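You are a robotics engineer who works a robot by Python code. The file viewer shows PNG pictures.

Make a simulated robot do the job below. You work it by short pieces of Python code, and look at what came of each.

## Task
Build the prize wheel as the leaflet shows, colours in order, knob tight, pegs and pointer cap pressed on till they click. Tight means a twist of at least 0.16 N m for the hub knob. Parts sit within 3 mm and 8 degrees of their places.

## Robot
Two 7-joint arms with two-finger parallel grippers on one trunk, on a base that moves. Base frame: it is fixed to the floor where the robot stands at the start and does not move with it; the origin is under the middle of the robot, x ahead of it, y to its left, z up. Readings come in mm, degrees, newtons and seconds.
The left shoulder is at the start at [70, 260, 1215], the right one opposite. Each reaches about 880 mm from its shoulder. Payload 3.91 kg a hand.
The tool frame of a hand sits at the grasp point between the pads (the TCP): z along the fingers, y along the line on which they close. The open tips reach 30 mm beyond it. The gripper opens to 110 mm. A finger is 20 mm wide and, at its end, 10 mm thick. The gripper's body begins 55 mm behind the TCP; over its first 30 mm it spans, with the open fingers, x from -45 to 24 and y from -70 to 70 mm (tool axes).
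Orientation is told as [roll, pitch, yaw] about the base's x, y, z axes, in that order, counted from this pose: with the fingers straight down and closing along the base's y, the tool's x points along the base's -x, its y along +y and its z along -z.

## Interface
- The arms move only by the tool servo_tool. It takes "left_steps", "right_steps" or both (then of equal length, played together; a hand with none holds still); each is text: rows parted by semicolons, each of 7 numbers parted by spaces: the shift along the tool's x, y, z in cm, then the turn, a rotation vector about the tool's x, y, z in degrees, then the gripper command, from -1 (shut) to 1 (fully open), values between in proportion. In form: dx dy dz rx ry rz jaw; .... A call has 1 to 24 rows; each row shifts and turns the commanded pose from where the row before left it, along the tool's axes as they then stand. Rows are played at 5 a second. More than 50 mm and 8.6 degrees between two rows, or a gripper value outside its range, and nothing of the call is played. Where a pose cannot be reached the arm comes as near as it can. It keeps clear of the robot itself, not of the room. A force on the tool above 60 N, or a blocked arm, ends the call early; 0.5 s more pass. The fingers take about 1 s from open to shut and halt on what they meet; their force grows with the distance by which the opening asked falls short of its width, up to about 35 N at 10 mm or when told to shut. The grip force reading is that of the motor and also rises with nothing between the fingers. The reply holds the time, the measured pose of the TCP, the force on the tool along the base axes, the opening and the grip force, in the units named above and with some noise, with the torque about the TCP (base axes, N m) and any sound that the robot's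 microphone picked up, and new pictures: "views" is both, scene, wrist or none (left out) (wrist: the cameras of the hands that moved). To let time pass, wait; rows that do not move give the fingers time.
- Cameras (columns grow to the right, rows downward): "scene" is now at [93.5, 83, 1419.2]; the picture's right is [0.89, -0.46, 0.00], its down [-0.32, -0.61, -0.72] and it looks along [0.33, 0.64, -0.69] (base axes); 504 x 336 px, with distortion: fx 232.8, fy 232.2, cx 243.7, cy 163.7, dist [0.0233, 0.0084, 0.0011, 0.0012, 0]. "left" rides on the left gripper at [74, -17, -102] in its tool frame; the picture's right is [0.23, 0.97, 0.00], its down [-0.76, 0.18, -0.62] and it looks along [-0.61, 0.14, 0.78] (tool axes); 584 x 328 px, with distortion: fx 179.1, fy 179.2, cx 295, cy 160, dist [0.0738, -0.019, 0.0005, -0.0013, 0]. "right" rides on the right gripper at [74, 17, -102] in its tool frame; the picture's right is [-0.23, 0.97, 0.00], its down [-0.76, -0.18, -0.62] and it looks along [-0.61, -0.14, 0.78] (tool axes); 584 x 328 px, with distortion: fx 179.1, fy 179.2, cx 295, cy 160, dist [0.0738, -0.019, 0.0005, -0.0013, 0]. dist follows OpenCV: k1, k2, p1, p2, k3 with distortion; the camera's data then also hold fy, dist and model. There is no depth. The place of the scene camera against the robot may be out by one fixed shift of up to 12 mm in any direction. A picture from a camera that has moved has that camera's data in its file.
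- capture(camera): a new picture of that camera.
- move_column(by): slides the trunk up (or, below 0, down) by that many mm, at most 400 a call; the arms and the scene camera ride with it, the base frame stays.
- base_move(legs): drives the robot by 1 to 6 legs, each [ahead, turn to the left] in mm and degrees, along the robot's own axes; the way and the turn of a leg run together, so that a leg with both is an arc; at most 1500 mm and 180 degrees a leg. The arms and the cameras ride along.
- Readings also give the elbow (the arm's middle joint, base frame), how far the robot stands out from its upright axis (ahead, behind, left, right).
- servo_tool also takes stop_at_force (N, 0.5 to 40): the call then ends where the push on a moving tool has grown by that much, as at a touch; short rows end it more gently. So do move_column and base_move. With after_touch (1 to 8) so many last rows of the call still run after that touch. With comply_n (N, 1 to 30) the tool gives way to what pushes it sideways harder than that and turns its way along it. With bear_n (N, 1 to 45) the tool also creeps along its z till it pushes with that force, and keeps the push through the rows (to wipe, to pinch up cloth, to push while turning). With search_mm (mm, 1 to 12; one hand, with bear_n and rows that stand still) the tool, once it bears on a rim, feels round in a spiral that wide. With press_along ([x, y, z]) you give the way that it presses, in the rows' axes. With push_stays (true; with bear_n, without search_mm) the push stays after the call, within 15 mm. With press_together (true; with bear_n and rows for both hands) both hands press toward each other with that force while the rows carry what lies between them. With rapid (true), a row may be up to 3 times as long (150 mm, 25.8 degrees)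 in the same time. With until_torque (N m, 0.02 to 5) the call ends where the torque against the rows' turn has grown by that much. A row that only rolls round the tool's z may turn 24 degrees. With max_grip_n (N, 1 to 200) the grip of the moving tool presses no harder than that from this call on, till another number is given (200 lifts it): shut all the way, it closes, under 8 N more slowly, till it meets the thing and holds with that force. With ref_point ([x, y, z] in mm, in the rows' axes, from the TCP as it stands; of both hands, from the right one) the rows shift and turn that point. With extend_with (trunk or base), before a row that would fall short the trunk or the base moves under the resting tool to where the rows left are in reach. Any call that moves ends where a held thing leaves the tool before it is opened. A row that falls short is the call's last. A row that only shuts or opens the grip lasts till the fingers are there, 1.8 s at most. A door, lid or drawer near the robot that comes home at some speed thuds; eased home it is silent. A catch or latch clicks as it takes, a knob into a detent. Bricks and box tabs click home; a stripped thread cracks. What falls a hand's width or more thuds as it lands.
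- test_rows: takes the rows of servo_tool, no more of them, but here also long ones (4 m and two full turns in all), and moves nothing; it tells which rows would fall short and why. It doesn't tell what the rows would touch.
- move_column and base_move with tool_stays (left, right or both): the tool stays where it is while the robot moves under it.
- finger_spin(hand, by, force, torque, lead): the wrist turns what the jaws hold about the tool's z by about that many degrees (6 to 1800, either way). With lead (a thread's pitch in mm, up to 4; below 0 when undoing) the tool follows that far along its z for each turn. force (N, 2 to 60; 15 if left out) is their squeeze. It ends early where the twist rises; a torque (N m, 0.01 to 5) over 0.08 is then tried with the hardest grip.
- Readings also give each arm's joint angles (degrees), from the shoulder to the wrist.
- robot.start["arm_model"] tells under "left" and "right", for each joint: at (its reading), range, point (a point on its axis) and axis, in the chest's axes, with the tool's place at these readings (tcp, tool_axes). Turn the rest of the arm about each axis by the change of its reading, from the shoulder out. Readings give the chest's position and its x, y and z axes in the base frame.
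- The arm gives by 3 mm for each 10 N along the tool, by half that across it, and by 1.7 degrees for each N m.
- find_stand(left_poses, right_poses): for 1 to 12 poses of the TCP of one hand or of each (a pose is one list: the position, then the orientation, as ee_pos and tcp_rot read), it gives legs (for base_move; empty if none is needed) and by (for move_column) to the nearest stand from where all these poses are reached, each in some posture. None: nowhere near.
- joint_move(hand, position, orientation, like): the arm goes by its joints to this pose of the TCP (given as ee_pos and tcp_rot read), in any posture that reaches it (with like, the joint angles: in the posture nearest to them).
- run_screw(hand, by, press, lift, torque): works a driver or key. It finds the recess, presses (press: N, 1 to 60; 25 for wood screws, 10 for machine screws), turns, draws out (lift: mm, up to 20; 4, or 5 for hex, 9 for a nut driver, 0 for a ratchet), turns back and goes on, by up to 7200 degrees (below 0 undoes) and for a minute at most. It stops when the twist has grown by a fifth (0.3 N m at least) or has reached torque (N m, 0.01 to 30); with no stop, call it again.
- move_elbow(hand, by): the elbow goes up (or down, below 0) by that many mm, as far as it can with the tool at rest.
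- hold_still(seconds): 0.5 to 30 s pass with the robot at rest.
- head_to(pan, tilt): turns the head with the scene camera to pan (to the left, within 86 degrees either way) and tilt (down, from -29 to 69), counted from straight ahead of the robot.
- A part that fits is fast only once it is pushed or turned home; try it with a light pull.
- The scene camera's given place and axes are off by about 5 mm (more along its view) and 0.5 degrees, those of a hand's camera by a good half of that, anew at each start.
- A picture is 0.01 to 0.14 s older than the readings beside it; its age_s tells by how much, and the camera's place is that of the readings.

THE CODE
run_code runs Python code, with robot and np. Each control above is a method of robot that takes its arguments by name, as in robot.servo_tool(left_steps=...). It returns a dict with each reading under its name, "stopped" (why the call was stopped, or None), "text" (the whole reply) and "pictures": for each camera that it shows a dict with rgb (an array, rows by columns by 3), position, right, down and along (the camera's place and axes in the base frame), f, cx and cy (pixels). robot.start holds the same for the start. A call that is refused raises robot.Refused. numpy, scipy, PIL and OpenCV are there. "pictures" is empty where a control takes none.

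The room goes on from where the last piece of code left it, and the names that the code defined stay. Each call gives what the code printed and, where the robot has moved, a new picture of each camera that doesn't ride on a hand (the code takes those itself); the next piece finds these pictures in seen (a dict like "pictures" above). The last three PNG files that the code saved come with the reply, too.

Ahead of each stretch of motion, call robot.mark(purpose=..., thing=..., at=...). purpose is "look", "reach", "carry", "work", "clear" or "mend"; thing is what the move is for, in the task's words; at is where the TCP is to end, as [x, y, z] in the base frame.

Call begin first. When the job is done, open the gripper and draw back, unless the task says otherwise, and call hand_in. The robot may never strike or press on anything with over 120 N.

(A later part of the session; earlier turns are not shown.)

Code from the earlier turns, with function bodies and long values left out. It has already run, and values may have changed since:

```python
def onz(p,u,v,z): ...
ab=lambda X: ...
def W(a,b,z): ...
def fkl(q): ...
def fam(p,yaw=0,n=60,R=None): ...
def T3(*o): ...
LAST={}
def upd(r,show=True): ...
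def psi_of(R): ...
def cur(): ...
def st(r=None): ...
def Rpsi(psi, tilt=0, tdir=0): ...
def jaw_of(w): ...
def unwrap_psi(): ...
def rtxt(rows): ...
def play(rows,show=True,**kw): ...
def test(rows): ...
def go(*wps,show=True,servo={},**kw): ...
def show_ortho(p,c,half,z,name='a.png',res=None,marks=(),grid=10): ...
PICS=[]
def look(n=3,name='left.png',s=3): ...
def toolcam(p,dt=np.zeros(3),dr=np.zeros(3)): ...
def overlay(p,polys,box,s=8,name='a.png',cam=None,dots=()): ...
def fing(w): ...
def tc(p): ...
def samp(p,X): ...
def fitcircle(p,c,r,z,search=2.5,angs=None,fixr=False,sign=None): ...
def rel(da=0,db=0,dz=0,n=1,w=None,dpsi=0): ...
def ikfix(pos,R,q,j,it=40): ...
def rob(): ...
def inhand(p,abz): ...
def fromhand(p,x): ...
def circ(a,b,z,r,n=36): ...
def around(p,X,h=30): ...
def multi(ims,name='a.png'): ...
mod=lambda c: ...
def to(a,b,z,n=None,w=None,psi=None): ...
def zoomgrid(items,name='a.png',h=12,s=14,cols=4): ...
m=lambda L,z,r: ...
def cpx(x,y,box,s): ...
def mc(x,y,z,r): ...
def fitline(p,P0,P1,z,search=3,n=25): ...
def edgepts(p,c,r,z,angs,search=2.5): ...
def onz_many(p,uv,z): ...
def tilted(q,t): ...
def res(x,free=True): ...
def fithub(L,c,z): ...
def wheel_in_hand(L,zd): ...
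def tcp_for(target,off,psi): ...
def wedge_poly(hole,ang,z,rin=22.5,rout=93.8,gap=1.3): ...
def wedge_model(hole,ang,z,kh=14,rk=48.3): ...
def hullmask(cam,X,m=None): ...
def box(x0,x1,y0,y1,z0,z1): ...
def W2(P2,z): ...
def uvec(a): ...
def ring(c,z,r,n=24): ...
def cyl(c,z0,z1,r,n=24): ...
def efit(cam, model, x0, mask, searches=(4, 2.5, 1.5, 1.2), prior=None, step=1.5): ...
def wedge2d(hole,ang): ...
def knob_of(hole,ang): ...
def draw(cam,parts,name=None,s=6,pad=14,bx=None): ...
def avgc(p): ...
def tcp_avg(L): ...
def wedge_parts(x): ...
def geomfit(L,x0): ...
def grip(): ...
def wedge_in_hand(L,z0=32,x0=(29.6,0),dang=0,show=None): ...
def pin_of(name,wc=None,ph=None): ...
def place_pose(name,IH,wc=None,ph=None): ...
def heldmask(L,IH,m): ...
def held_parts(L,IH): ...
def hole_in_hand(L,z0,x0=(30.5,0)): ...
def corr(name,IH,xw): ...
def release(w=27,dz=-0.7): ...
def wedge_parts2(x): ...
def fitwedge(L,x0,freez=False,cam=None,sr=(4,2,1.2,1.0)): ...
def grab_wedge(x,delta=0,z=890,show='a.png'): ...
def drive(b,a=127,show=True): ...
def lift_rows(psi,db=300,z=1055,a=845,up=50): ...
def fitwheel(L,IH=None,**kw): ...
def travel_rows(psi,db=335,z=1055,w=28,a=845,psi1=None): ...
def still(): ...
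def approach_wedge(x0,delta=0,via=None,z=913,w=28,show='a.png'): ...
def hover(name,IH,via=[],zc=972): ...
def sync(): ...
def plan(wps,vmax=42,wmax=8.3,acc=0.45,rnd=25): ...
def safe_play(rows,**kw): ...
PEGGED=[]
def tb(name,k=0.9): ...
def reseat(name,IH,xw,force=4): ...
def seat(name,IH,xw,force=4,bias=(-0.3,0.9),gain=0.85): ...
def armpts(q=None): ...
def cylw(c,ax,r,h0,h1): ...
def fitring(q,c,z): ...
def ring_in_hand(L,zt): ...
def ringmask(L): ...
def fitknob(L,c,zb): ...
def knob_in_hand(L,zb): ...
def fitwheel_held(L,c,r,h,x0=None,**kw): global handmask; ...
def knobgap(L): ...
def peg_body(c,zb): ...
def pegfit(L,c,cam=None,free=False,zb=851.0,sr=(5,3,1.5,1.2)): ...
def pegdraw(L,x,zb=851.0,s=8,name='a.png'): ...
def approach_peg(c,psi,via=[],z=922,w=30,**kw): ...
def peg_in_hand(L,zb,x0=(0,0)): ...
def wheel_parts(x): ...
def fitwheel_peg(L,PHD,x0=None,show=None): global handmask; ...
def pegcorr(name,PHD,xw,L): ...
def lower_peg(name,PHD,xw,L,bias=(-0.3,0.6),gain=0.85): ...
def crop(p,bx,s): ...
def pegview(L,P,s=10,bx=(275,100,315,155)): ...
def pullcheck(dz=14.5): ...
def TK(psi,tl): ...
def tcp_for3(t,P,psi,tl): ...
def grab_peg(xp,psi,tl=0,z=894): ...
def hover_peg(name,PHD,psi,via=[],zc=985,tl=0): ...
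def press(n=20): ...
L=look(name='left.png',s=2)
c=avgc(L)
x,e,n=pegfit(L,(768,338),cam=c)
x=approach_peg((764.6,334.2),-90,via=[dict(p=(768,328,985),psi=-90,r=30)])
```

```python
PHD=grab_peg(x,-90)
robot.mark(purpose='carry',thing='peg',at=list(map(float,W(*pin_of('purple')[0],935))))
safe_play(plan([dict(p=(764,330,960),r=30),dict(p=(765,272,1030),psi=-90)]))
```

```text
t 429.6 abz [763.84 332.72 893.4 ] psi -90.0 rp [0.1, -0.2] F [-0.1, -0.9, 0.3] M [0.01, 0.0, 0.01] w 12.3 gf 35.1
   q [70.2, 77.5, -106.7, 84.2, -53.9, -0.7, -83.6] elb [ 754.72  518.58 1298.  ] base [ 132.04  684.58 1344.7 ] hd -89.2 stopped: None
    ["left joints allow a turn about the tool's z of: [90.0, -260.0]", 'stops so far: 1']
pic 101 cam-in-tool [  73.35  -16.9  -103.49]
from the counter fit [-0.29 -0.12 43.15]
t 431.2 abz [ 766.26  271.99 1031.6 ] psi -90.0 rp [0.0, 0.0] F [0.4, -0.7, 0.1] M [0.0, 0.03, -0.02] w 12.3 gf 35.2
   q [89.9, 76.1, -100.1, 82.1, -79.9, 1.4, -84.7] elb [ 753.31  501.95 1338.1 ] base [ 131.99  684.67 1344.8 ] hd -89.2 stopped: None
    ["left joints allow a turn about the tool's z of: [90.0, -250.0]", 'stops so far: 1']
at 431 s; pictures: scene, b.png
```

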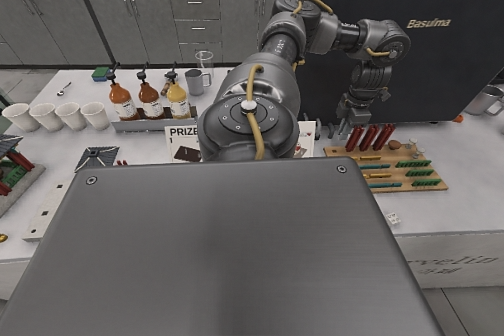

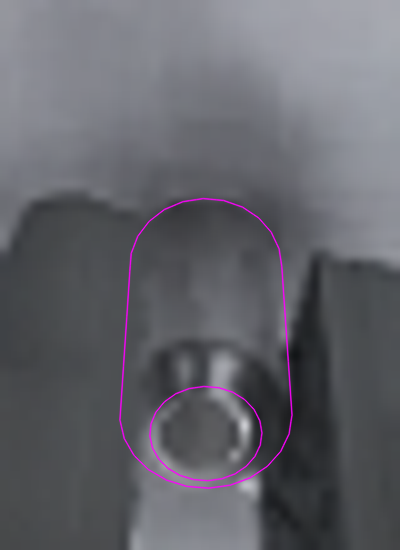

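```python
drive(5,a=132); sync()
xw,L=hover_peg('purple',PHD,-90)
```

```text
drive 680 -1.39 -> a about 132
t 435.4 abz [ 755.28 -427.6  1030.4 ] psi -91.5 rp [0.0, -0.1] F [-0.1, -0.2, -0.2] M [-0.02, -0.01, -0.01] w 12.3 gf 35.0
   q [89.9, 76.1, -100.1, 82.1, -79.8, 1.4, -84.6] elb [ 751.34 -196.12 1338.8 ] base [ 132.93    2.02 1344.7 ] hd -90.5 stopped: None
    ['stops so far: 1']
sync [ 0.16 -0.43 -0.07]
t 437.4 abz [ 621.13 -404.02  948.6 ] psi -89.8 rp [0.0, 0.1] F [0.0, 0.5, 0.4] M [0.02, 0.0, 0.0] w 12.3 gf 35.0
   q [79.6, 70.9, -104.4, 105.2, -67.3, -9.5, -56.3] elb [ 735.39 -224.05 1311.9 ] base [ 132.59    2.63 1345.  ] hd -90.5 stopped: None
    ["left joints allow a turn about the tool's z of: [110.0, -230.0]", 'stops so far: 1']
pic 102 cam-in-tool [  74.6   -17.3  -104.17]
wheel [ 621.6  -482.39   92.95  881.55] e 0.14 n 360
corr [-3.25 -1.69] peg bottom over wedge 17.2
at 437 s; pictures: scene, a.png, b.png
```

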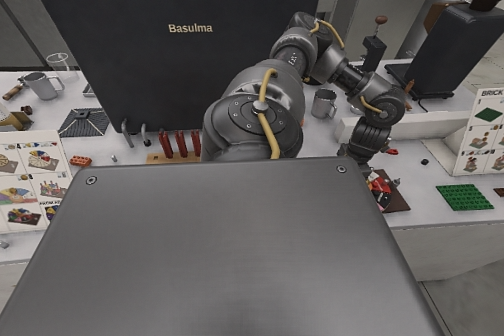

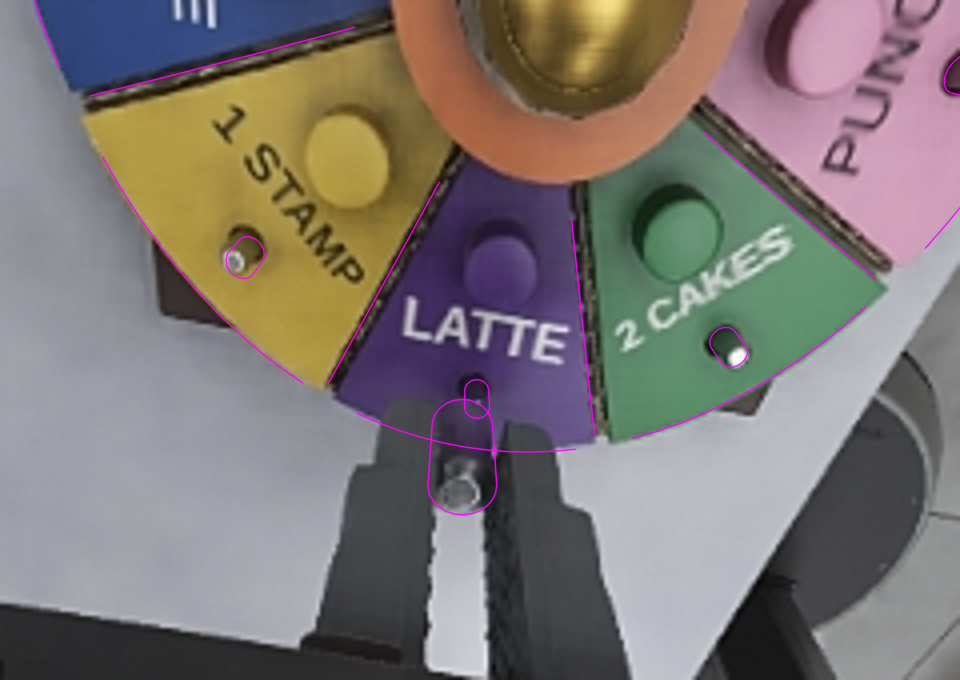

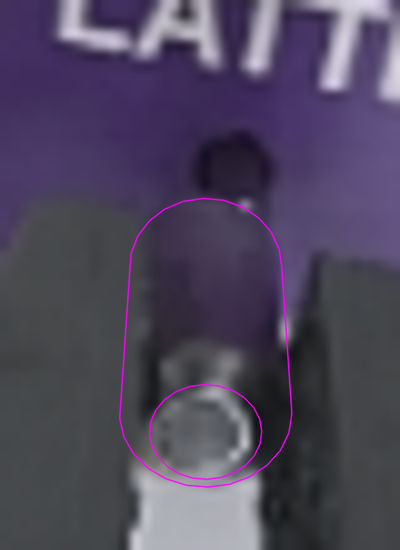

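```python
c=tc(L)
for z in (888.5,890,891.5,893): print(z,'hole',ab(onz(c,297.8,116.2,z))[:2].round(1),'ytop',ab(onz(c,180+236/4-.5,20+262/4-.5,z+8.6))[:2].round(1),'gtop',ab(onz(c,180+737/4-.5,20+356/4-.5,z+8.6))[:2].round(1), 'sep %.1f'%np.linalg.norm(onz(c,180+236/4-.5,20+262/4-.5,z+8.6)-onz(c,180+737/4-.5,20+356/4-.5,z+8.6)))
print('want sep',77*2**.5,'peg',fromhand(L,PHD),'pin model',pin_of('purple',xw[:2],xw[2])[0], ab(tcp_avg(L))-ab(L['tp']))
draw(tc(L),wheel_parts(xw),'a.png',2,bx=(0,0,584,200));
```

```text
888.5 hole [ 618.8 -406.5] ytop [ 674.1 -425.4] gtop [ 563.7 -430.8] sep 110.6
890 hole [ 618.9 -407.2] ytop [ 673.8 -425.9] gtop [ 564.4 -431.3] sep 109.5
891.5 hole [ 619.1 -407.8] ytop [ 673.4 -426.4] gtop [ 565.1 -431.7] sep 108.4
893 hole [ 619.3 -408.5] ytop [ 673.1 -427. ] gtop [ 565.8 -432.2] sep 107.4
want sep 108.89444430272833 peg [ 620.88 -403.8   905.45] pin model [ 617.63 -405.49] [ 0.15 -0.3   1.09]
at 437 s; pictures: a.png
```

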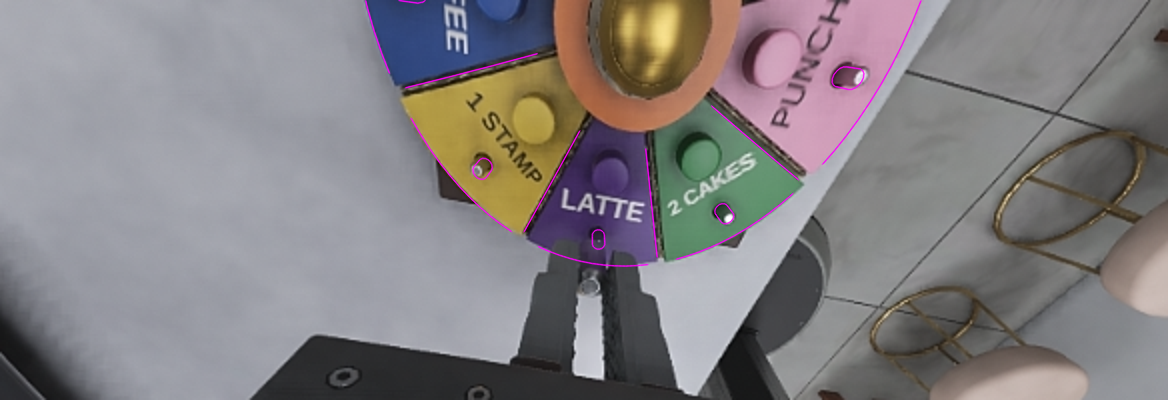

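```python
xw2=xw.copy(); xw2[:2]+=np.array([0.5,-0.8]); xw2[3]=884.0
xw,L,d,h=lower_peg('purple',PHD,xw2,L,bias=(0,0),gain=0.85)
```

```text
corr [-2.75 -2.49] peg bottom over wedge 14.8
t 439.1 abz [ 618.65 -405.53  938.9 ] psi -89.9 rp [0.0, 0.1] F [0.8, -0.8, -1.3] M [-0.03, 0.01, -0.05] w 12.3 gf 35.1
   q [79.7, 69.6, -107.0, 104.1, -64.8, -9.8, -56.4] elb [ 735.54 -231.43 1309.4 ] base [ 132.92    2.24 1345.5 ] hd -90.5 stopped: stopped in row 6 (left hand): the force on the tool changed by as much as was asked; the commanded pose now lies on the row's line, as far along as the tool got
    ["left joints allow a turn about the tool's z of: [120.0, -230.0]", 'stops so far: 1', "stopped in row 6 (left hand): the force on the tool changed by as much as was asked; the commanded pose now lies on the row's line, as far along as the tool got"]
pic 103 cam-in-tool [  74.48  -17.38 -102.97]
wheel [ 621.86 -482.31   92.45  883.66] e 0.15 n 361
corr [ 0.17 -0.07] peg bottom over wedge 5.4
at 439 s; pictures: scene, a.png
```

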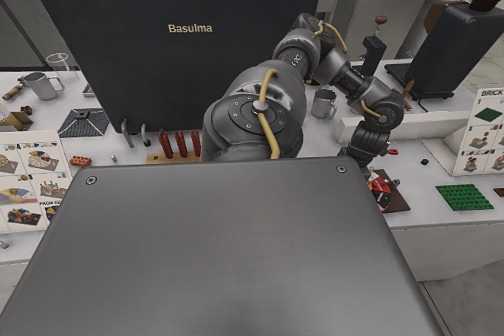

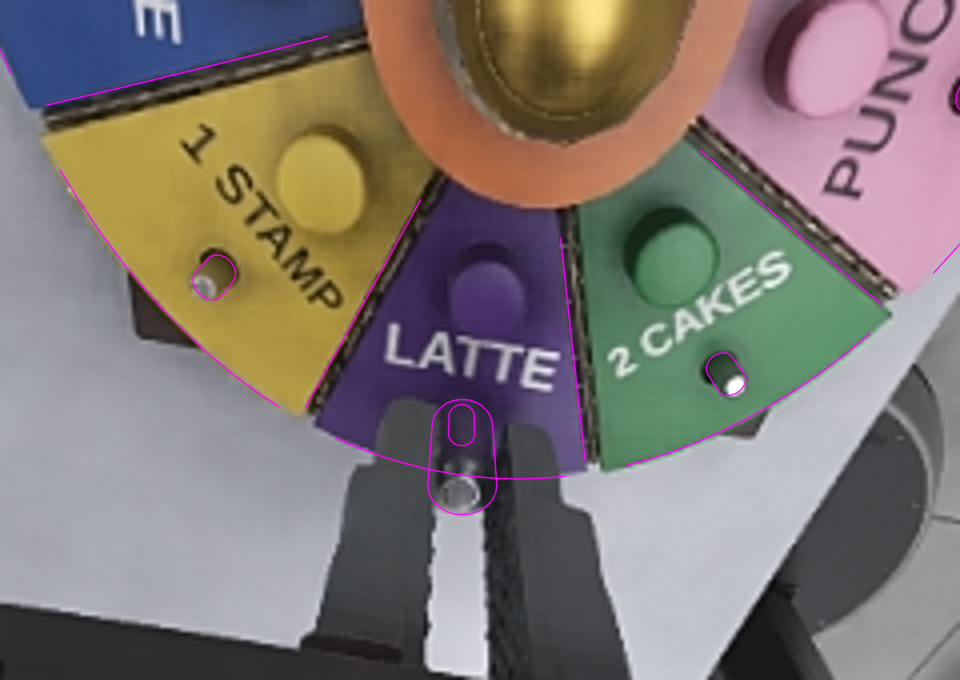

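```python
robot.mark(purpose='work',thing='peg (press till it clicks)',at=list(map(float,W(618.6,-405.5,933))))
r=press()
if 'snap' in r['text']:
    r=pullcheck(); L=look(name=None); x2=fitwheel_peg(L,PHD,x0=xw,show='a.png')
```

```text
t 440.5 abz [ 618.35 -405.81  932.1 ] psi -89.8 rp [-0.1, 0.3] F [-1.0, 0.8, 20.5] M [0.02, -0.04, -0.02] w 12.3 gf 34.6
   q [78.5, 69.2, -107.0, 102.9, -63.5, -10.0, -57.2] elb [ 733.53 -230.72 1303.9 ] base [ 130.68    4.99 1345.6 ] hd -90.5 stopped: None
    ["left joints allow a turn about the tool's z of: [110.0, -230.0]", 'heard: snap', 'stops so far: 1']
t 442.0 abz [ 619.73 -406.64  938.1 ] psi -89.9 rp [0.0, -0.3] F [-2.9, 0.7, -6.0] M [0.03, 0.13, -0.05] w 12.3 gf 35.3
   q [79.3, 69.5, -106.5, 103.6, -65.2, -9.5, -56.7] elb [ 734.36 -231.17 1307.3 ] base [ 132.42    2.3  1343.9 ] hd -90.5 stopped: None
    ["left joints allow a turn about the tool's z of: [120.0, -230.0]", 'stops so far: 1']
mean F [-2.8, 1.38, -5.1]
pic 104 cam-in-tool [  73.56  -17.73 -102.89]
wheel [ 621.33 -480.99   93.04  884.34] e 0.14 n 373
at 442 s; pictures: scene, a.png
```

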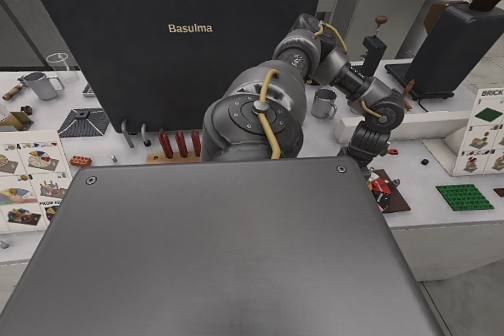

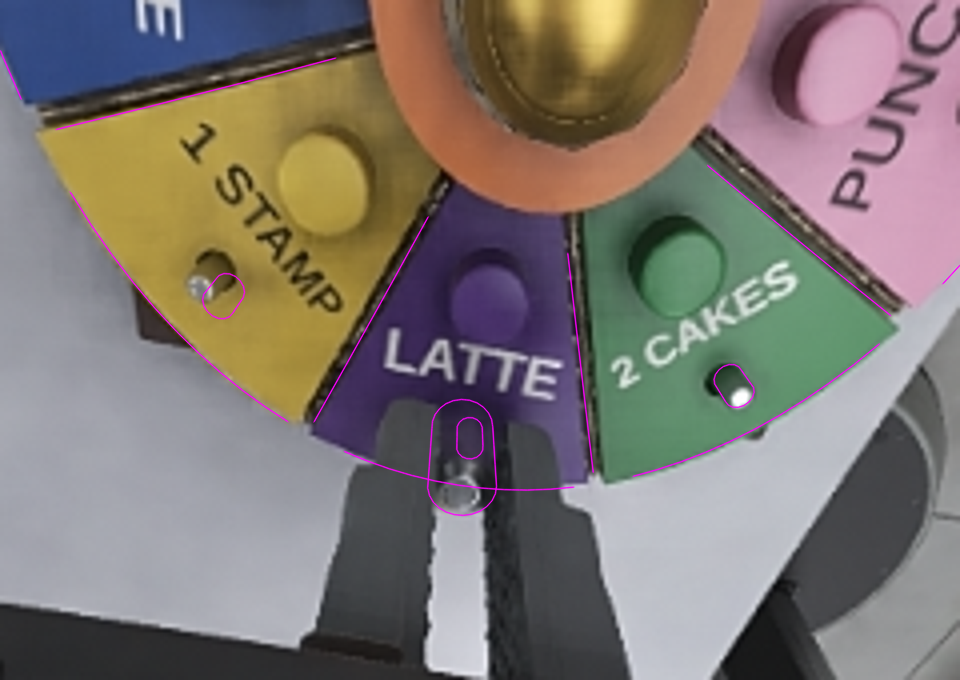

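```python
robot.mark(purpose='clear',thing='peg',at=list(map(float,W(619,-406,985))))
play(rel(0,0,-4,1)+rel(0,0,0,1,w=26),show=False); PEGGED.append('purple'); st()
assert LAST['left_grip_width']>17, LAST['left_grip_width']
robot.mark(purpose='reach',thing='peg',at=list(map(float,W(835,391,894))))
rows=plan([dict(p=(620,-406,985),r=30),dict(p=(825,-400,1045),psi=-90,w=30)],wmax=8.4)
print(len(rows)); safe_play(rows)
drive(735,a=132); sync(); L=look(name='left.png',s=2); print(rob())
x,e,n=pegfit(L,(835,391),cam=avgc(L)); print('P4',x,e,n)
```

```text
t 442.8 abz [ 619.18 -407.29  935.2 ] psi -89.9 rp [0.1, 0.2] F [0.2, -0.4, 0.4] M [-0.02, 0.0, 0.03] w 25.2 gf 0.0
   q [78.8, 69.6, -106.5, 103.6, -64.3, -10.0, -56.9] elb [ 733.41 -230.1  1305.2 ] base [ 132.03    2.19 1344.  ] hd -90.5 stopped: None
    ["left joints allow a turn about the tool's z of: [120.0, -230.0]", 'stops so far: 1']
8
t 444.9 abz [ 824.9  -399.39 1046.1 ] psi -90.0 rp [-0.1, 0.1] F [0.6, -0.5, -0.1] M [0.01, 0.03, 0.01] w 30.0 gf 0.1
   q [94.6, 79.2, -104.0, 70.8, -81.2, 3.8, -97.4] elb [ 756.47 -177.73 1345.7 ] base [ 131.83    2.54 1344.  ] hd -90.5 stopped: None
    ["left joints allow a turn about the tool's z of: [70.0, -270.0]", 'stops so far: 1']
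drive -732 1.44 -> a about 132
t 448.8 abz [ 835.61  355.48 1045.7 ] psi -89.6 rp [-0.1, 0.2] F [-0.2, 0.8, 0.6] M [-0.01, -0.03, 0.02] w 30.0 gf 0.0
   q [94.6, 79.2, -104.0, 70.9, -81.2, 3.8, -97.3] elb [ 766.52  579.75 1348.2 ] base [ 140.24  753.14 1345.6 ] hd -90.6 stopped: None
    ['stops so far: 1']
sync [-1.28 -0.13  0.61]
pic 105 cam-in-tool [  73.64  -16.77 -103.01]
(np.float64(140.24229919184887), np.float64(753.139427674175), np.float64(-90.36193720738585))
P4 [832.5  389.03] 0.1 31
at 449 s; pictures: scene, left.png
```

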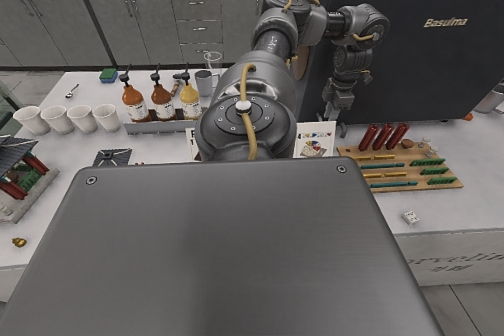

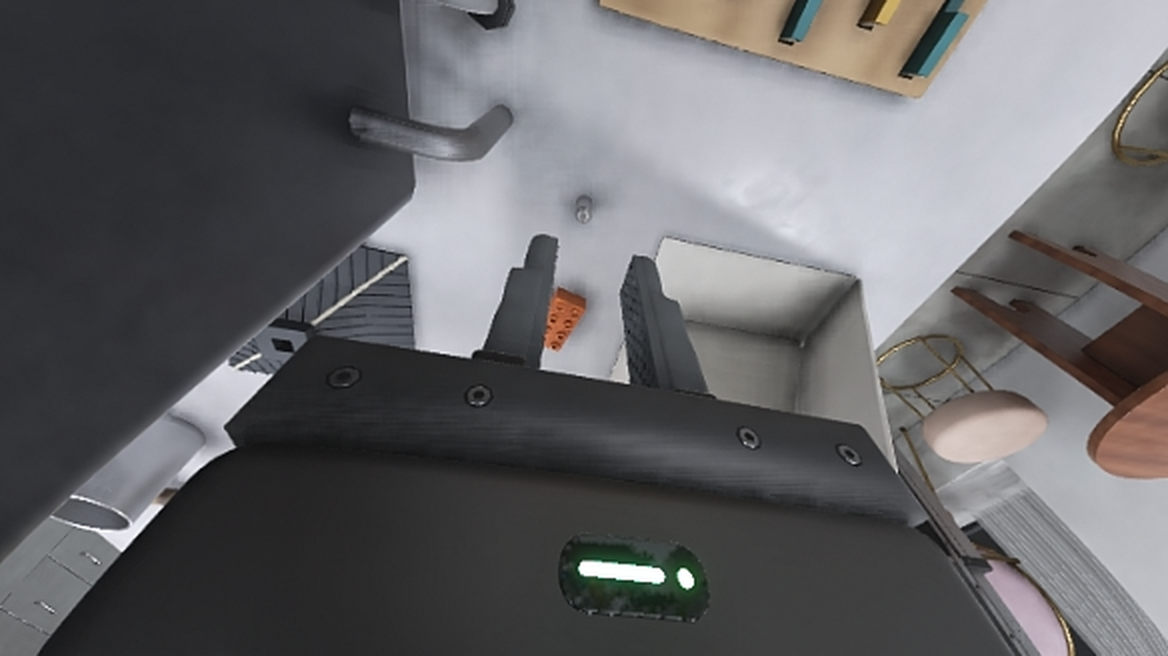

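```python
x=approach_peg(x,-90,via=[dict(p=(832,386,985),psi=-90,r=30)])
assert np.linalg.norm(x-np.array([832.5,389]))<6
PHD=grab_peg(x,-90)
```

```text
t 450.4 abz [831.19 385.94 920.7 ] psi -90.2 rp [-0.1, 0.0] F [0.4, 0.2, 0.5] M [0.01, 0.0, 0.03] w 30.0 gf 0.1
   q [75.1, 78.5, -108.6, 72.0, -57.3, 6.7, -93.7] elb [ 762.66  578.04 1308.4 ] base [ 139.93  750.44 1345.7 ] hd -90.6 stopped: None
    ["left joints allow a turn about the tool's z of: [80.0, -270.0]", 'stops so far: 1']
pic 106 cam-in-tool [  72.17  -16.68 -103.47]
peg [832.52 387.78] 0.12 38
t 452.7 abz [833.69 389.64 894.6 ] psi -89.7 rp [0.1, -0.1] F [0.0, 0.9, 0.1] M [0.01, -0.05, -0.03] w 12.4 gf 34.5
   q [70.6, 76.3, -109.3, 69.0, -52.4, 8.4, -92.9] elb [ 757.9   570.19 1295.5 ] base [ 139.98  750.35 1345.7 ] hd -90.6 stopped: None
    ["left joints allow a turn about the tool's z of: [90.0, -270.0]", 'stops so far: 1']
pic 107 cam-in-tool [  74.23  -15.83 -103.06]
from the counter fit [ 1.93  1.1  44.13]
at 453 s; pictures: scene, a.png, b.png
```

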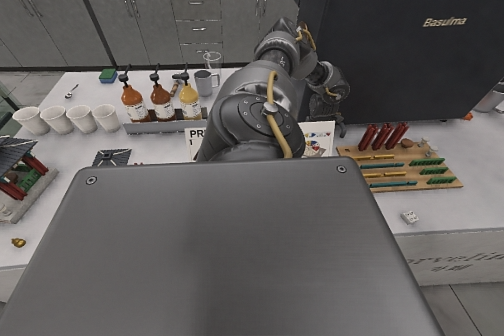

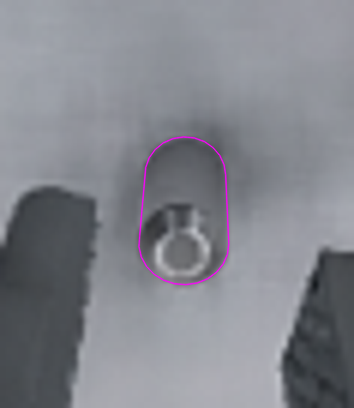

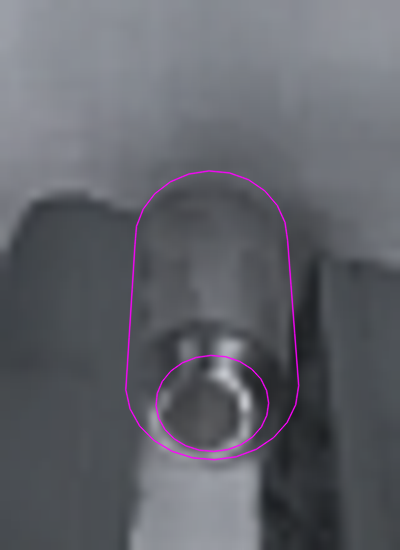

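```python
PHD=np.array([0.95,0.25,44.1]); WC=np.array([622.3,-481.8]); PH=92.7
robot.mark(purpose='carry',thing='peg',at=list(map(float,W(*pin_of('yellow')[0],935))))
safe_play(plan([dict(p=(830,385,965),r=30),dict(p=(785,335,1035),psi=-105)]))
drive(0,a=132); sync()
xw,L=hover_peg('yellow',PHD,-125)
```

```text
t 454.4 abz [ 784.51  335.76 1035.2 ] psi -105.0 rp [0.1, 0.3] F [-0.5, 0.1, 0.3] M [-0.01, 0.0, 0.03] w 12.4 gf 35.0
   q [93.6, 77.8, -104.5, 80.5, -79.2, 2.7, -101.8] elb [ 760.06  566.35 1342.9 ] base [ 140.34  750.32 1345.5 ] hd -90.6 stopped: None
    ["left joints allow a turn about the tool's z of: [70.0, -270.0]", 'stops so far: 1']
drive 750 -0.52 -> a about 132
t 458.4 abz [ 770.13 -443.57 1033.9 ] psi -105.5 rp [0.2, 0.0] F [0.1, 0.1, -0.1] M [0.02, 0.0, -0.01] w 12.4 gf 35.1
   q [93.5, 77.7, -104.5, 80.4, -79.1, 2.7, -101.7] elb [ 746.85 -213.   1344.9 ] base [ 130.04  -21.99 1345.8 ] hd -91.1 stopped: None
    ['stops so far: 1']
sync [ 0.37 -0.22  0.46]
t 460.9 abz [ 673.77 -422.68  950.7 ] psi -125.1 rp [0.0, -0.1] F [-0.3, 0.0, -0.6] M [-0.03, 0.01, 0.04] w 12.4 gf 35.3
   q [81.0, 75.2, -106.5, 98.2, -65.3, -5.8, -102.0] elb [ 742.92 -220.49 1318.3 ] base [ 130.78  -17.79 1344.7 ] hd -91.0 stopped: None
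    ["left joints allow a turn about the tool's z of: [70.0, -270.0]", 'stops so far: 1']
pic 108 cam-in-tool [  71.6   -17.62 -103.33]
wheel [ 620.03 -482.15   91.86  884.06] e 0.12 n 495
corr [-0.38 -2.72] peg bottom over wedge 15.8
at 461 s; pictures: scene, a.png, b.png
```

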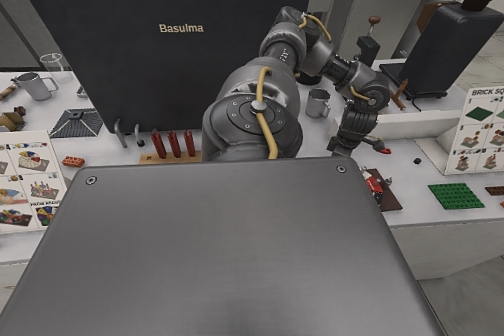

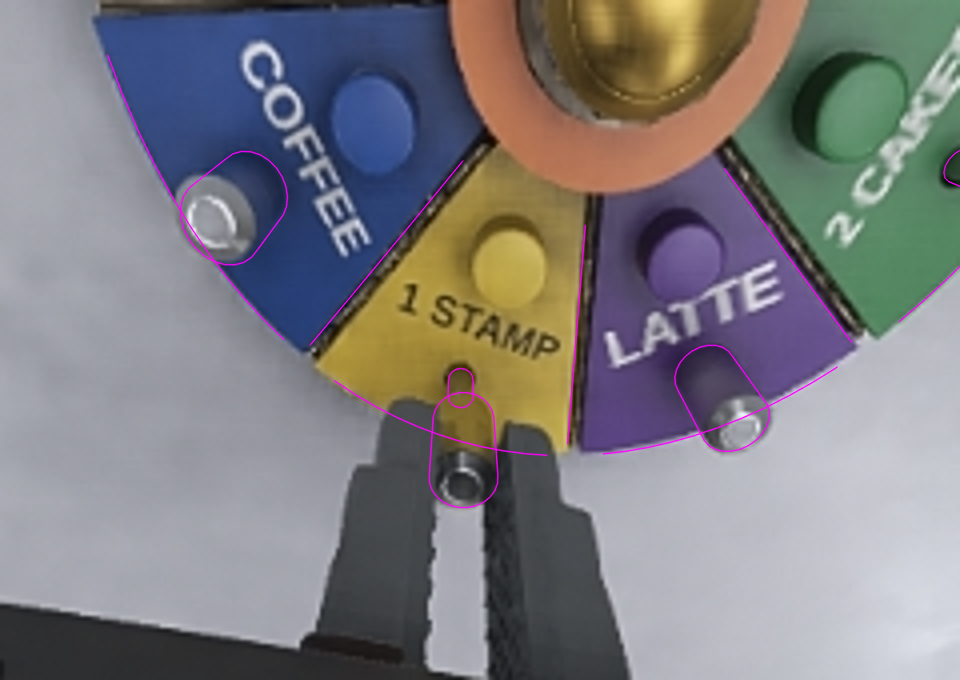

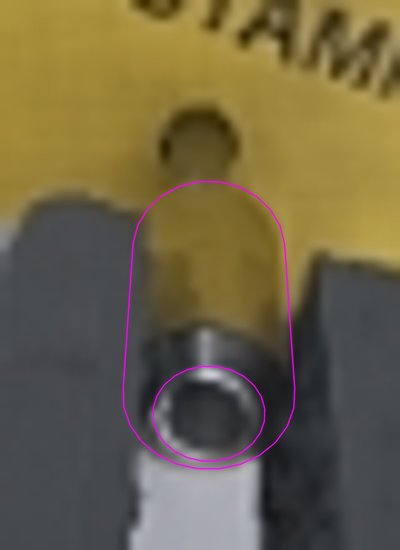

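```python
xw,L,d,h=lower_peg('yellow',PHD,xw,L,bias=(0,0),gain=0.85)
```

```text
corr [-0.38 -2.72] peg bottom over wedge 15.8
t 462.6 abz [ 675.34 -426.5   940.5 ] psi -125.1 rp [0.0, -0.1] F [-1.1, 1.3, 1.1] M [0.04, 0.02, 0.0] w 12.4 gf 34.7
   q [79.5, 73.9, -106.6, 96.1, -63.8, -5.6, -102.8] elb [ 741.11 -229.09 1313.9 ] base [ 130.75  -17.35 1344.7 ] hd -91.0 stopped: stopped in row 6 (left hand): the force on the tool changed by as much as was asked; the commanded pose now lies on the row's line, as far along as the tool got
    ["left joints allow a turn about the tool's z of: [70.0, -270.0]", 'stops so far: 1', "stopped in row 6 (left hand): the force on the tool changed by as much as was asked; the commanded pose now lies on the row's line, as far along as the tool got"]
pic 109 cam-in-tool [  73.81  -16.67 -102.63]
wheel [ 621.11 -481.64   90.98  884.67] e 0.12 n 478
corr [-0.02  0.79] peg bottom over wedge 5.0
at 463 s; pictures: scene, a.png
```

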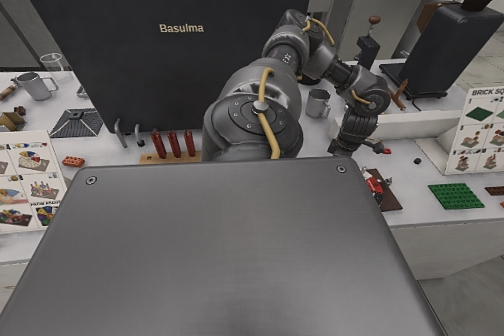

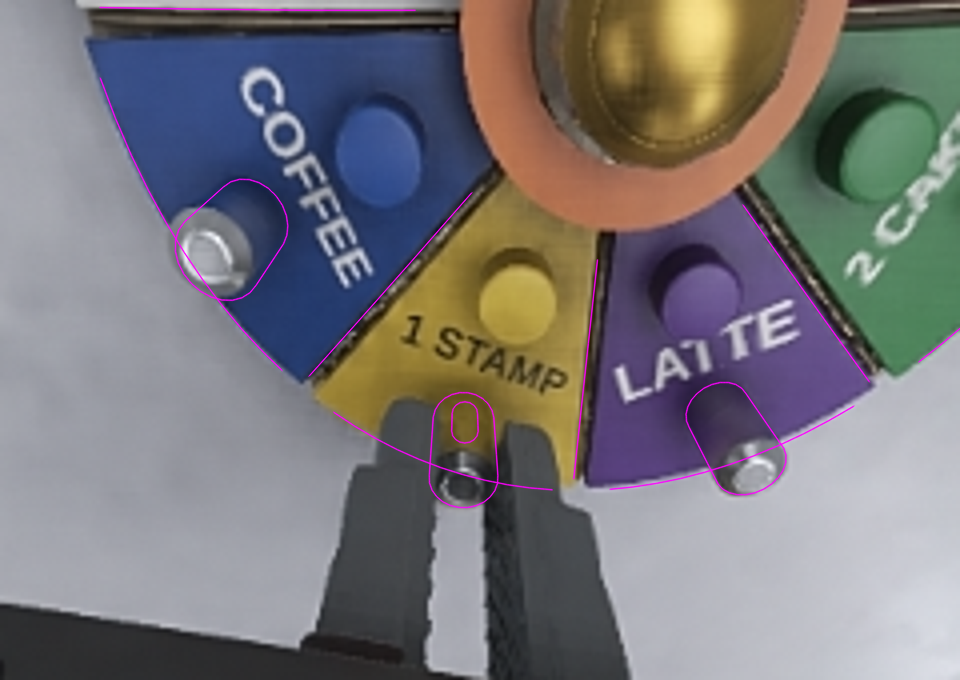

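```python
robot.mark(purpose='work',thing='peg (press till it clicks)',at=list(map(float,W(675.3,-426.5,934))))
r=press()
if 'snap' in r['text']:
    r=pullcheck(13.3); L=look(name=None); x2=fitwheel_peg(L,PHD,x0=xw,show='a.png')
def px4(u,v): return 180+u/4-.5,20+v/4-.5
obs=[(90,745,352,(623.4,-481.25,89.93,882.58)),(91,762,376,(624.11,-480.61,90.03,884.03)),(108,212,218,(620.03,-482.15,91.86,884.06)),(109,203,254,(621.11,-481.64,90.98,884.67))]
for i,u,v,xx in obs:
    pin=pin_of('blue',xx[:2],xx[2])[0]
    print(i,[ (ab(onz(tc(PICS[i]),*px4(u,v),xx[3]+6.7+h))[:2]-pin).round(1) for h in (26,27.5,29)])
```

```text
t 463.9 abz [ 675.25 -425.52  933.1 ] psi -125.0 rp [-0.2, -0.1] F [-1.4, 3.5, 16.9] M [0.06, 0.03, 0.01] w 12.4 gf 34.3
   q [78.3, 73.4, -106.7, 95.3, -62.6, -5.9, -103.0] elb [ 739.86 -229.33 1309.9 ] base [ 128.82  -17.98 1346.  ] hd -91.0 stopped: None
    ["left joints allow a turn about the tool's z of: [70.0, -280.0]", 'heard: snap', 'stops so far: 1']
t 465.4 abz [ 674.84 -426.21  937.4 ] psi -125.2 rp [0.0, -0.2] F [-1.0, 1.4, -2.7] M [0.08, 0.01, 0.01] w 12.4 gf 35.4
   q [78.9, 73.8, -106.3, 96.0, -63.7, -5.8, -102.7] elb [ 742.4  -228.94 1309.7 ] base [ 131.33  -18.97 1343.7 ] hd -91.0 stopped: None
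    ["left joints allow a turn about the tool's z of: [70.0, -270.0]", 'stops so far: 1']
mean F [-0.95, 1.46, -2.7]
pic 110 cam-in-tool [  74.64  -18.52 -103.06]
wheel [ 621.06 -481.37   91.12  884.59] e 0.18 n 485
90 [array([ 0.8, -0.2]), array([-0.1, -0.2]), array([-0.9, -0.3])]
91 [array([1.3, 0.1]), array([0.4, 0. ]), array([-0.6, -0. ])]
108 [array([ 0.6, -1.5]), array([ 0.1, -1.6]), array([-0.5, -1.8])]
109 [array([ 1.6, -1.7]), array([ 1. , -1.9]), array([ 0.3, -2.1])]
at 465 s; pictures: scene, a.png
```

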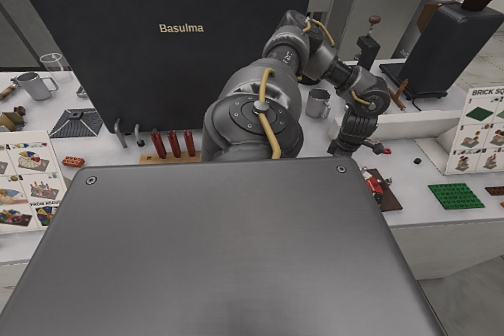

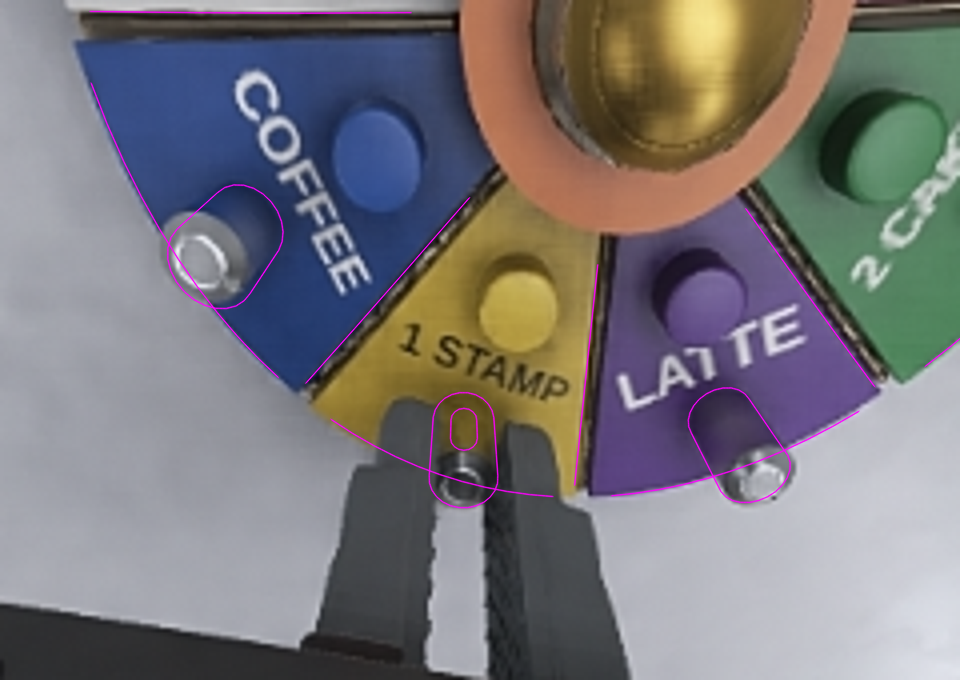

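```python
robot.mark(purpose='clear',thing='peg',at=list(map(float,W(675,-426,985))))
release(w=26,dz=-2.5); PEGGED.append('yellow'); PH=91.1; WC=np.array([621.5,-481.7])
assert LAST['left_grip_width']>17, LAST['left_grip_width']
robot.mark(purpose='reach',thing='peg',at=list(map(float,W(845,709,894))))
rows=plan([dict(p=(675,-426,985),r=30),dict(p=(832,-432,1050),psi=-90,w=30)],wmax=8.4)
print(len(rows)); safe_play(rows)
drive(1060,a=130); sync(); L=look(name='left.png',s=2); print(rob())
```

```text
7
t 468.8 abz [ 835.03 -433.05 1050.9 ] psi -90.1 rp [0.2, -0.2] F [-0.2, 0.9, 0.2] M [-0.01, -0.04, -0.02] w 29.3 gf 0.0
   q [98.9, 76.2, -110.7, 63.9, -80.1, 7.4, -101.0] elb [ 748.01 -215.68 1354.2 ] base [ 130.92  -18.86 1344.1 ] hd -91.0 stopped: None
    ["left joints allow a turn about the tool's z of: [70.0, -270.0]", 'stops so far: 1']
drive -1079 2.02 -> a about 131
t 474.6 abz [ 851.14  677.48 1050.2 ] psi -88.2 rp [0.1, -0.1] F [-1.2, 0.4, -0.4] M [0.0, 0.01, -0.02] w 29.3 gf 0.2
   q [98.8, 76.2, -110.7, 63.9, -80.1, 7.3, -101.0] elb [ 754.52  888.07 1353.3 ] base [ 135.12 1069.01 1345.8 ] hd -89.6 stopped: None
    ['stops so far: 1']
sync [-0.93 -0.83  0.16]
pic 111 cam-in-tool [  73.87  -16.88 -102.85]
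(np.float64(135.12312676762474), np.float64(1069.005608316692), np.float64(-89.24109813916803))
at 475 s; pictures: scene, left.png
```

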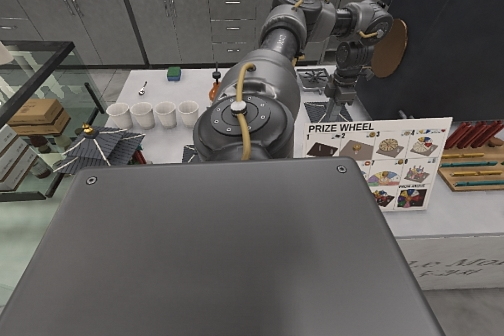

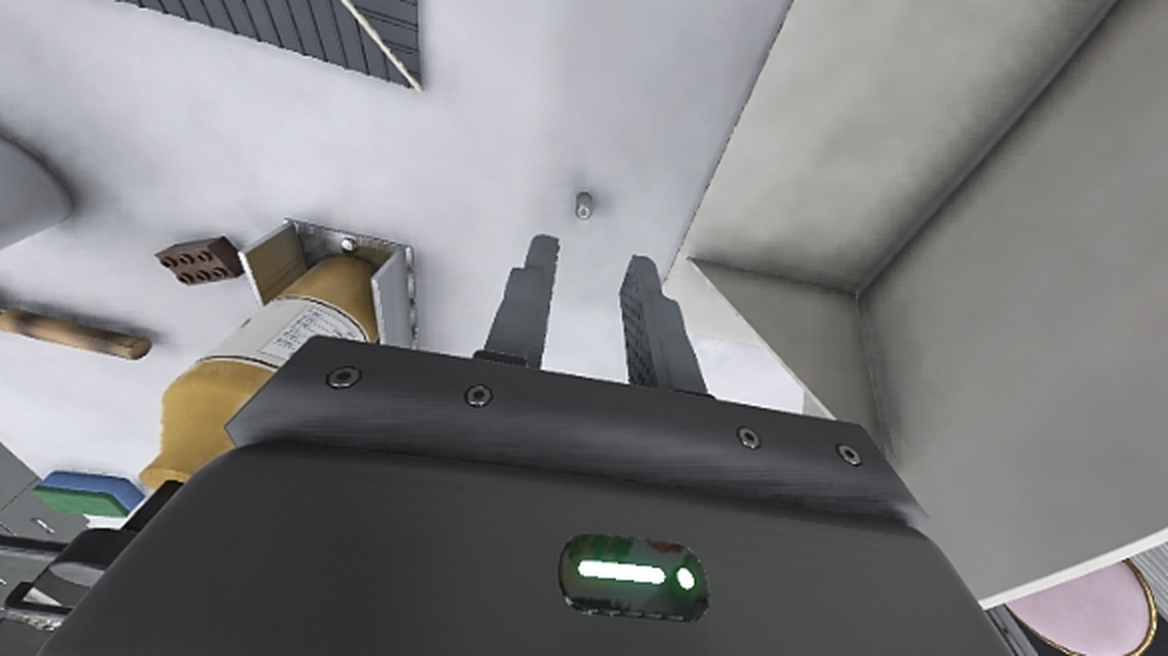

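```python
c=avgc(L); x0=ab(onz(c,292,100,851))[:2]; x,e,n=pegfit(L,x0,cam=c); print('P6',x0,x,e,n,'foot',ab(onz(c,345,129,851)))
assert np.linalg.norm(x-np.array([845,709]))<15
x1=approach_peg(x,-90,via=[dict(p=(x[0],x[1]-3,985),psi=-90,r=30)])
assert np.linalg.norm(x-x1)<6
PHD=grab_peg(x1,-90)
```

```text
P6 [846.12 710.77] [846.83 710.27] 0.09 31 foot [734.82 738.96 851.  ]
t 476.2 abz [848.29 711.46 921.6 ] psi -90.2 rp [0.0, 0.1] F [0.2, -1.0, 0.4] M [0.0, 0.05, 0.0] w 29.3 gf 0.0
   q [77.9, 76.2, -113.2, 66.3, -56.3, 10.8, -97.0] elb [ 755.91  896.19 1309.  ] base [ 135.23 1069.64 1345.8 ] hd -89.7 stopped: None
    ["left joints allow a turn about the tool's z of: [80.0, -280.0]", 'stops so far: 1']
pic 112 cam-in-tool [  74.05  -16.55 -103.07]
peg [849.12 708.94] 0.11 37
t 477.7 abz [848.83 707.86 893.9 ] psi -89.7 rp [0.2, 0.0] F [-0.8, -0.1, 0.2] M [-0.03, -0.01, 0.0] w 12.7 gf 35.0
   q [72.8, 73.0, -113.5, 61.9, -51.4, 13.3, -95.9] elb [ 749.79  879.55 1293.3 ] base [ 135.1  1069.45 1345.8 ] hd -89.7 stopped: None
    ["left joints allow a turn about the tool's z of: [80.0, -280.0]", 'stops so far: 1']
pic 113 cam-in-tool [  73.96  -16.66 -102.56]
from the counter fit [-1.08 -0.45 43.18]
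at 478 s; pictures: scene, a.png, b.png
```

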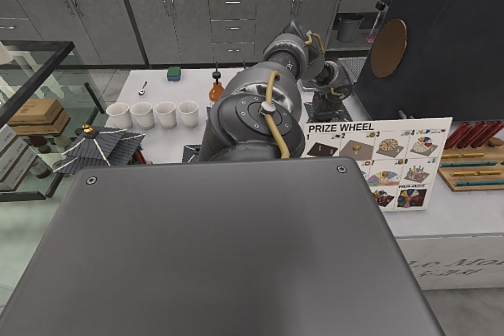

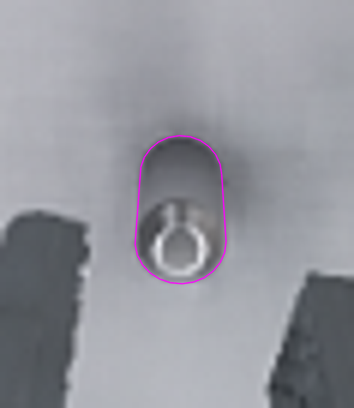

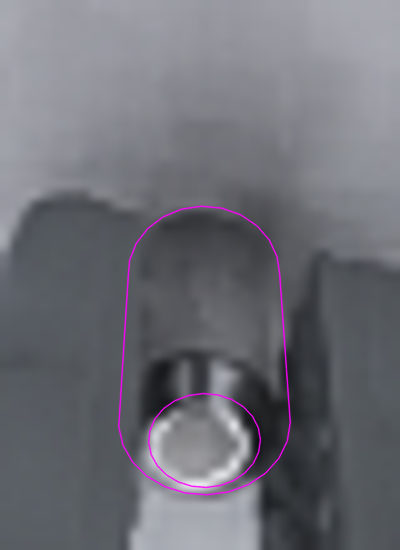

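```python
PHD=np.array([-1.5,0.25,43.2])
robot.mark(purpose='carry',thing='peg',at=list(map(float,W(*pin_of('green')[0],935))))
safe_play(plan([dict(p=(849,706,965),r=30),dict(p=(848,662,1050),psi=-90)]))
drive(10,a=131); sync()
xw,L=hover_peg('green',PHD,-55,zc=992)
```

```text
t 479.4 abz [ 846.71  660.29 1050.  ] psi -90.2 rp [0.0, -0.1] F [-0.1, -0.7, -0.9] M [-0.02, -0.01, -0.01] w 12.6 gf 34.8
   q [101.9, 73.2, -116.8, 62.5, -77.9, 10.1, -101.4] elb [ 749.96  873.33 1360.2 ] base [ 134.03 1070.34 1345.2 ] hd -89.7 stopped: None
    ["left joints allow a turn about the tool's z of: [70.0, -270.0]", 'stops so far: 1']
drive 1060 -1.74 -> a about 132
t 485.1 abz [ 822.71 -455.6  1049.9 ] psi -92.5 rp [0.1, 0.0] F [0.1, 0.4, 0.2] M [-0.03, -0.01, 0.0] w 12.6 gf 35.0
   q [101.9, 73.2, -116.7, 62.3, -78.0, 10.2, -101.6] elb [ 733.53 -243.35 1360.5 ] base [ 127.68  -16.78 1344.9 ] hd -91.8 stopped: None
    ['stops so far: 1']
sync [-0.96  0.57  0.43]
t 488.5 abz [ 567.96 -433.52  949.  ] psi -55.1 rp [-0.1, -0.1] F [0.1, -0.3, 0.1] M [0.04, 0.0, -0.04] w 12.6 gf 35.4
   q [83.9, 66.1, -110.9, 109.8, -65.8, -11.1, -11.8] elb [ 713.82 -281.09 1314.4 ] base [ 126.45  -17.25 1345.4 ] hd -91.8 stopped: None
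    ["left joints allow a turn about the tool's z of: [160.0, -180.0]", 'stops so far: 1']
pic 114 cam-in-tool [  72.09  -17.23 -102.3 ]
wheel [ 623.02 -482.96   91.13  882.49] e 0.13 n 432
corr [0.59 2.73] peg bottom over wedge 16.6
at 489 s; pictures: scene, a.png, b.png
```

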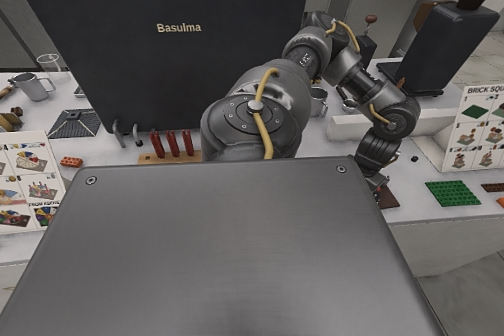

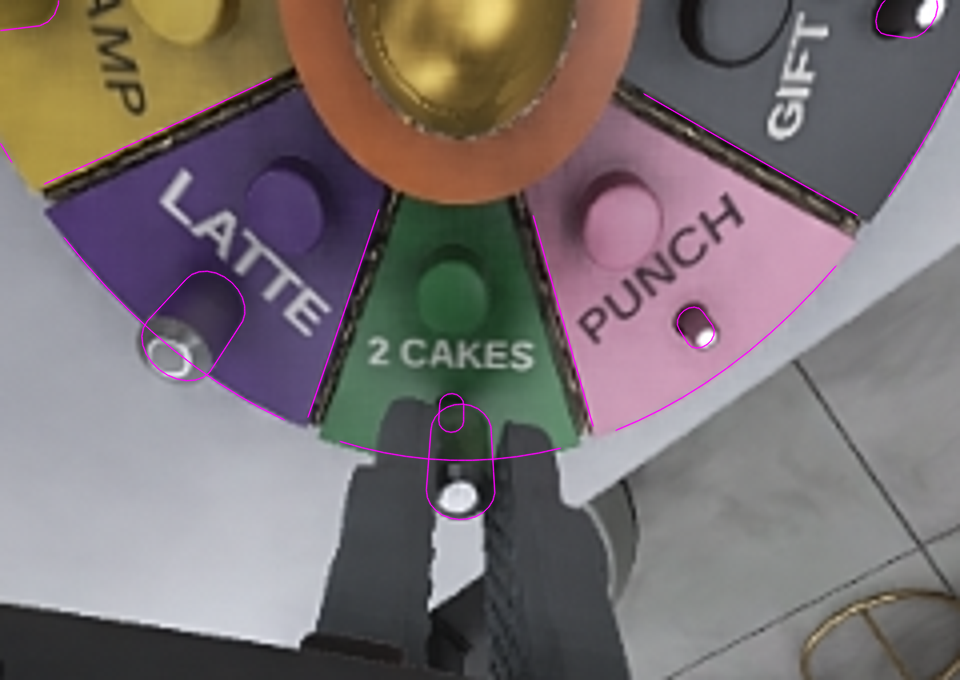

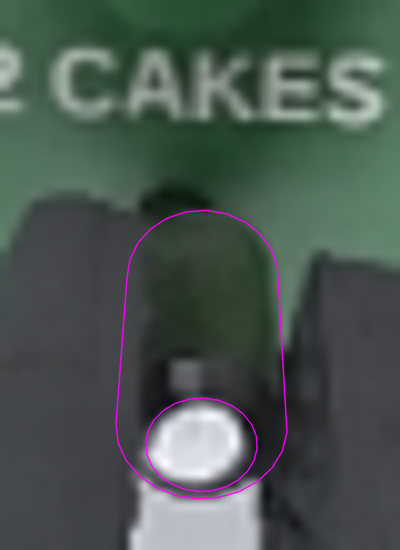

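```python
xw,L,d,h=lower_peg('green',PHD,xw,L,bias=(0.3,-0.3),gain=0.85)
```

```text
corr [0.59 2.73] peg bottom over wedge 16.6
t 490.1 abz [ 569.51 -429.54  941.  ] psi -55.1 rp [-0.2, -0.1] F [2.0, 0.8, -1.2] M [0.02, -0.07, -0.04] w 12.8 gf 35.3
   q [82.6, 66.2, -111.0, 109.7, -64.7, -12.0, -12.2] elb [ 715.86 -280.85 1310.1 ] base [ 127.07  -18.96 1345.3 ] hd -91.8 stopped: stopped in row 5 (left hand): the force on the tool changed by as much as was asked; the commanded pose now lies on the row's line, as far along as the tool got
    ["left joints allow a turn about the tool's z of: [160.0, -180.0]", 'stops so far: 1', "stopped in row 5 (left hand): the force on the tool changed by as much as was asked; the commanded pose now lies on the row's line, as far along as the tool got"]
pic 115 cam-in-tool [  72.43  -16.77 -102.07]
wheel [ 623.3  -482.4    90.2   884.19] e 0.16 n 402
corr [0.14 0.16] peg bottom over wedge 6.9
at 490 s; pictures: scene, a.png
```

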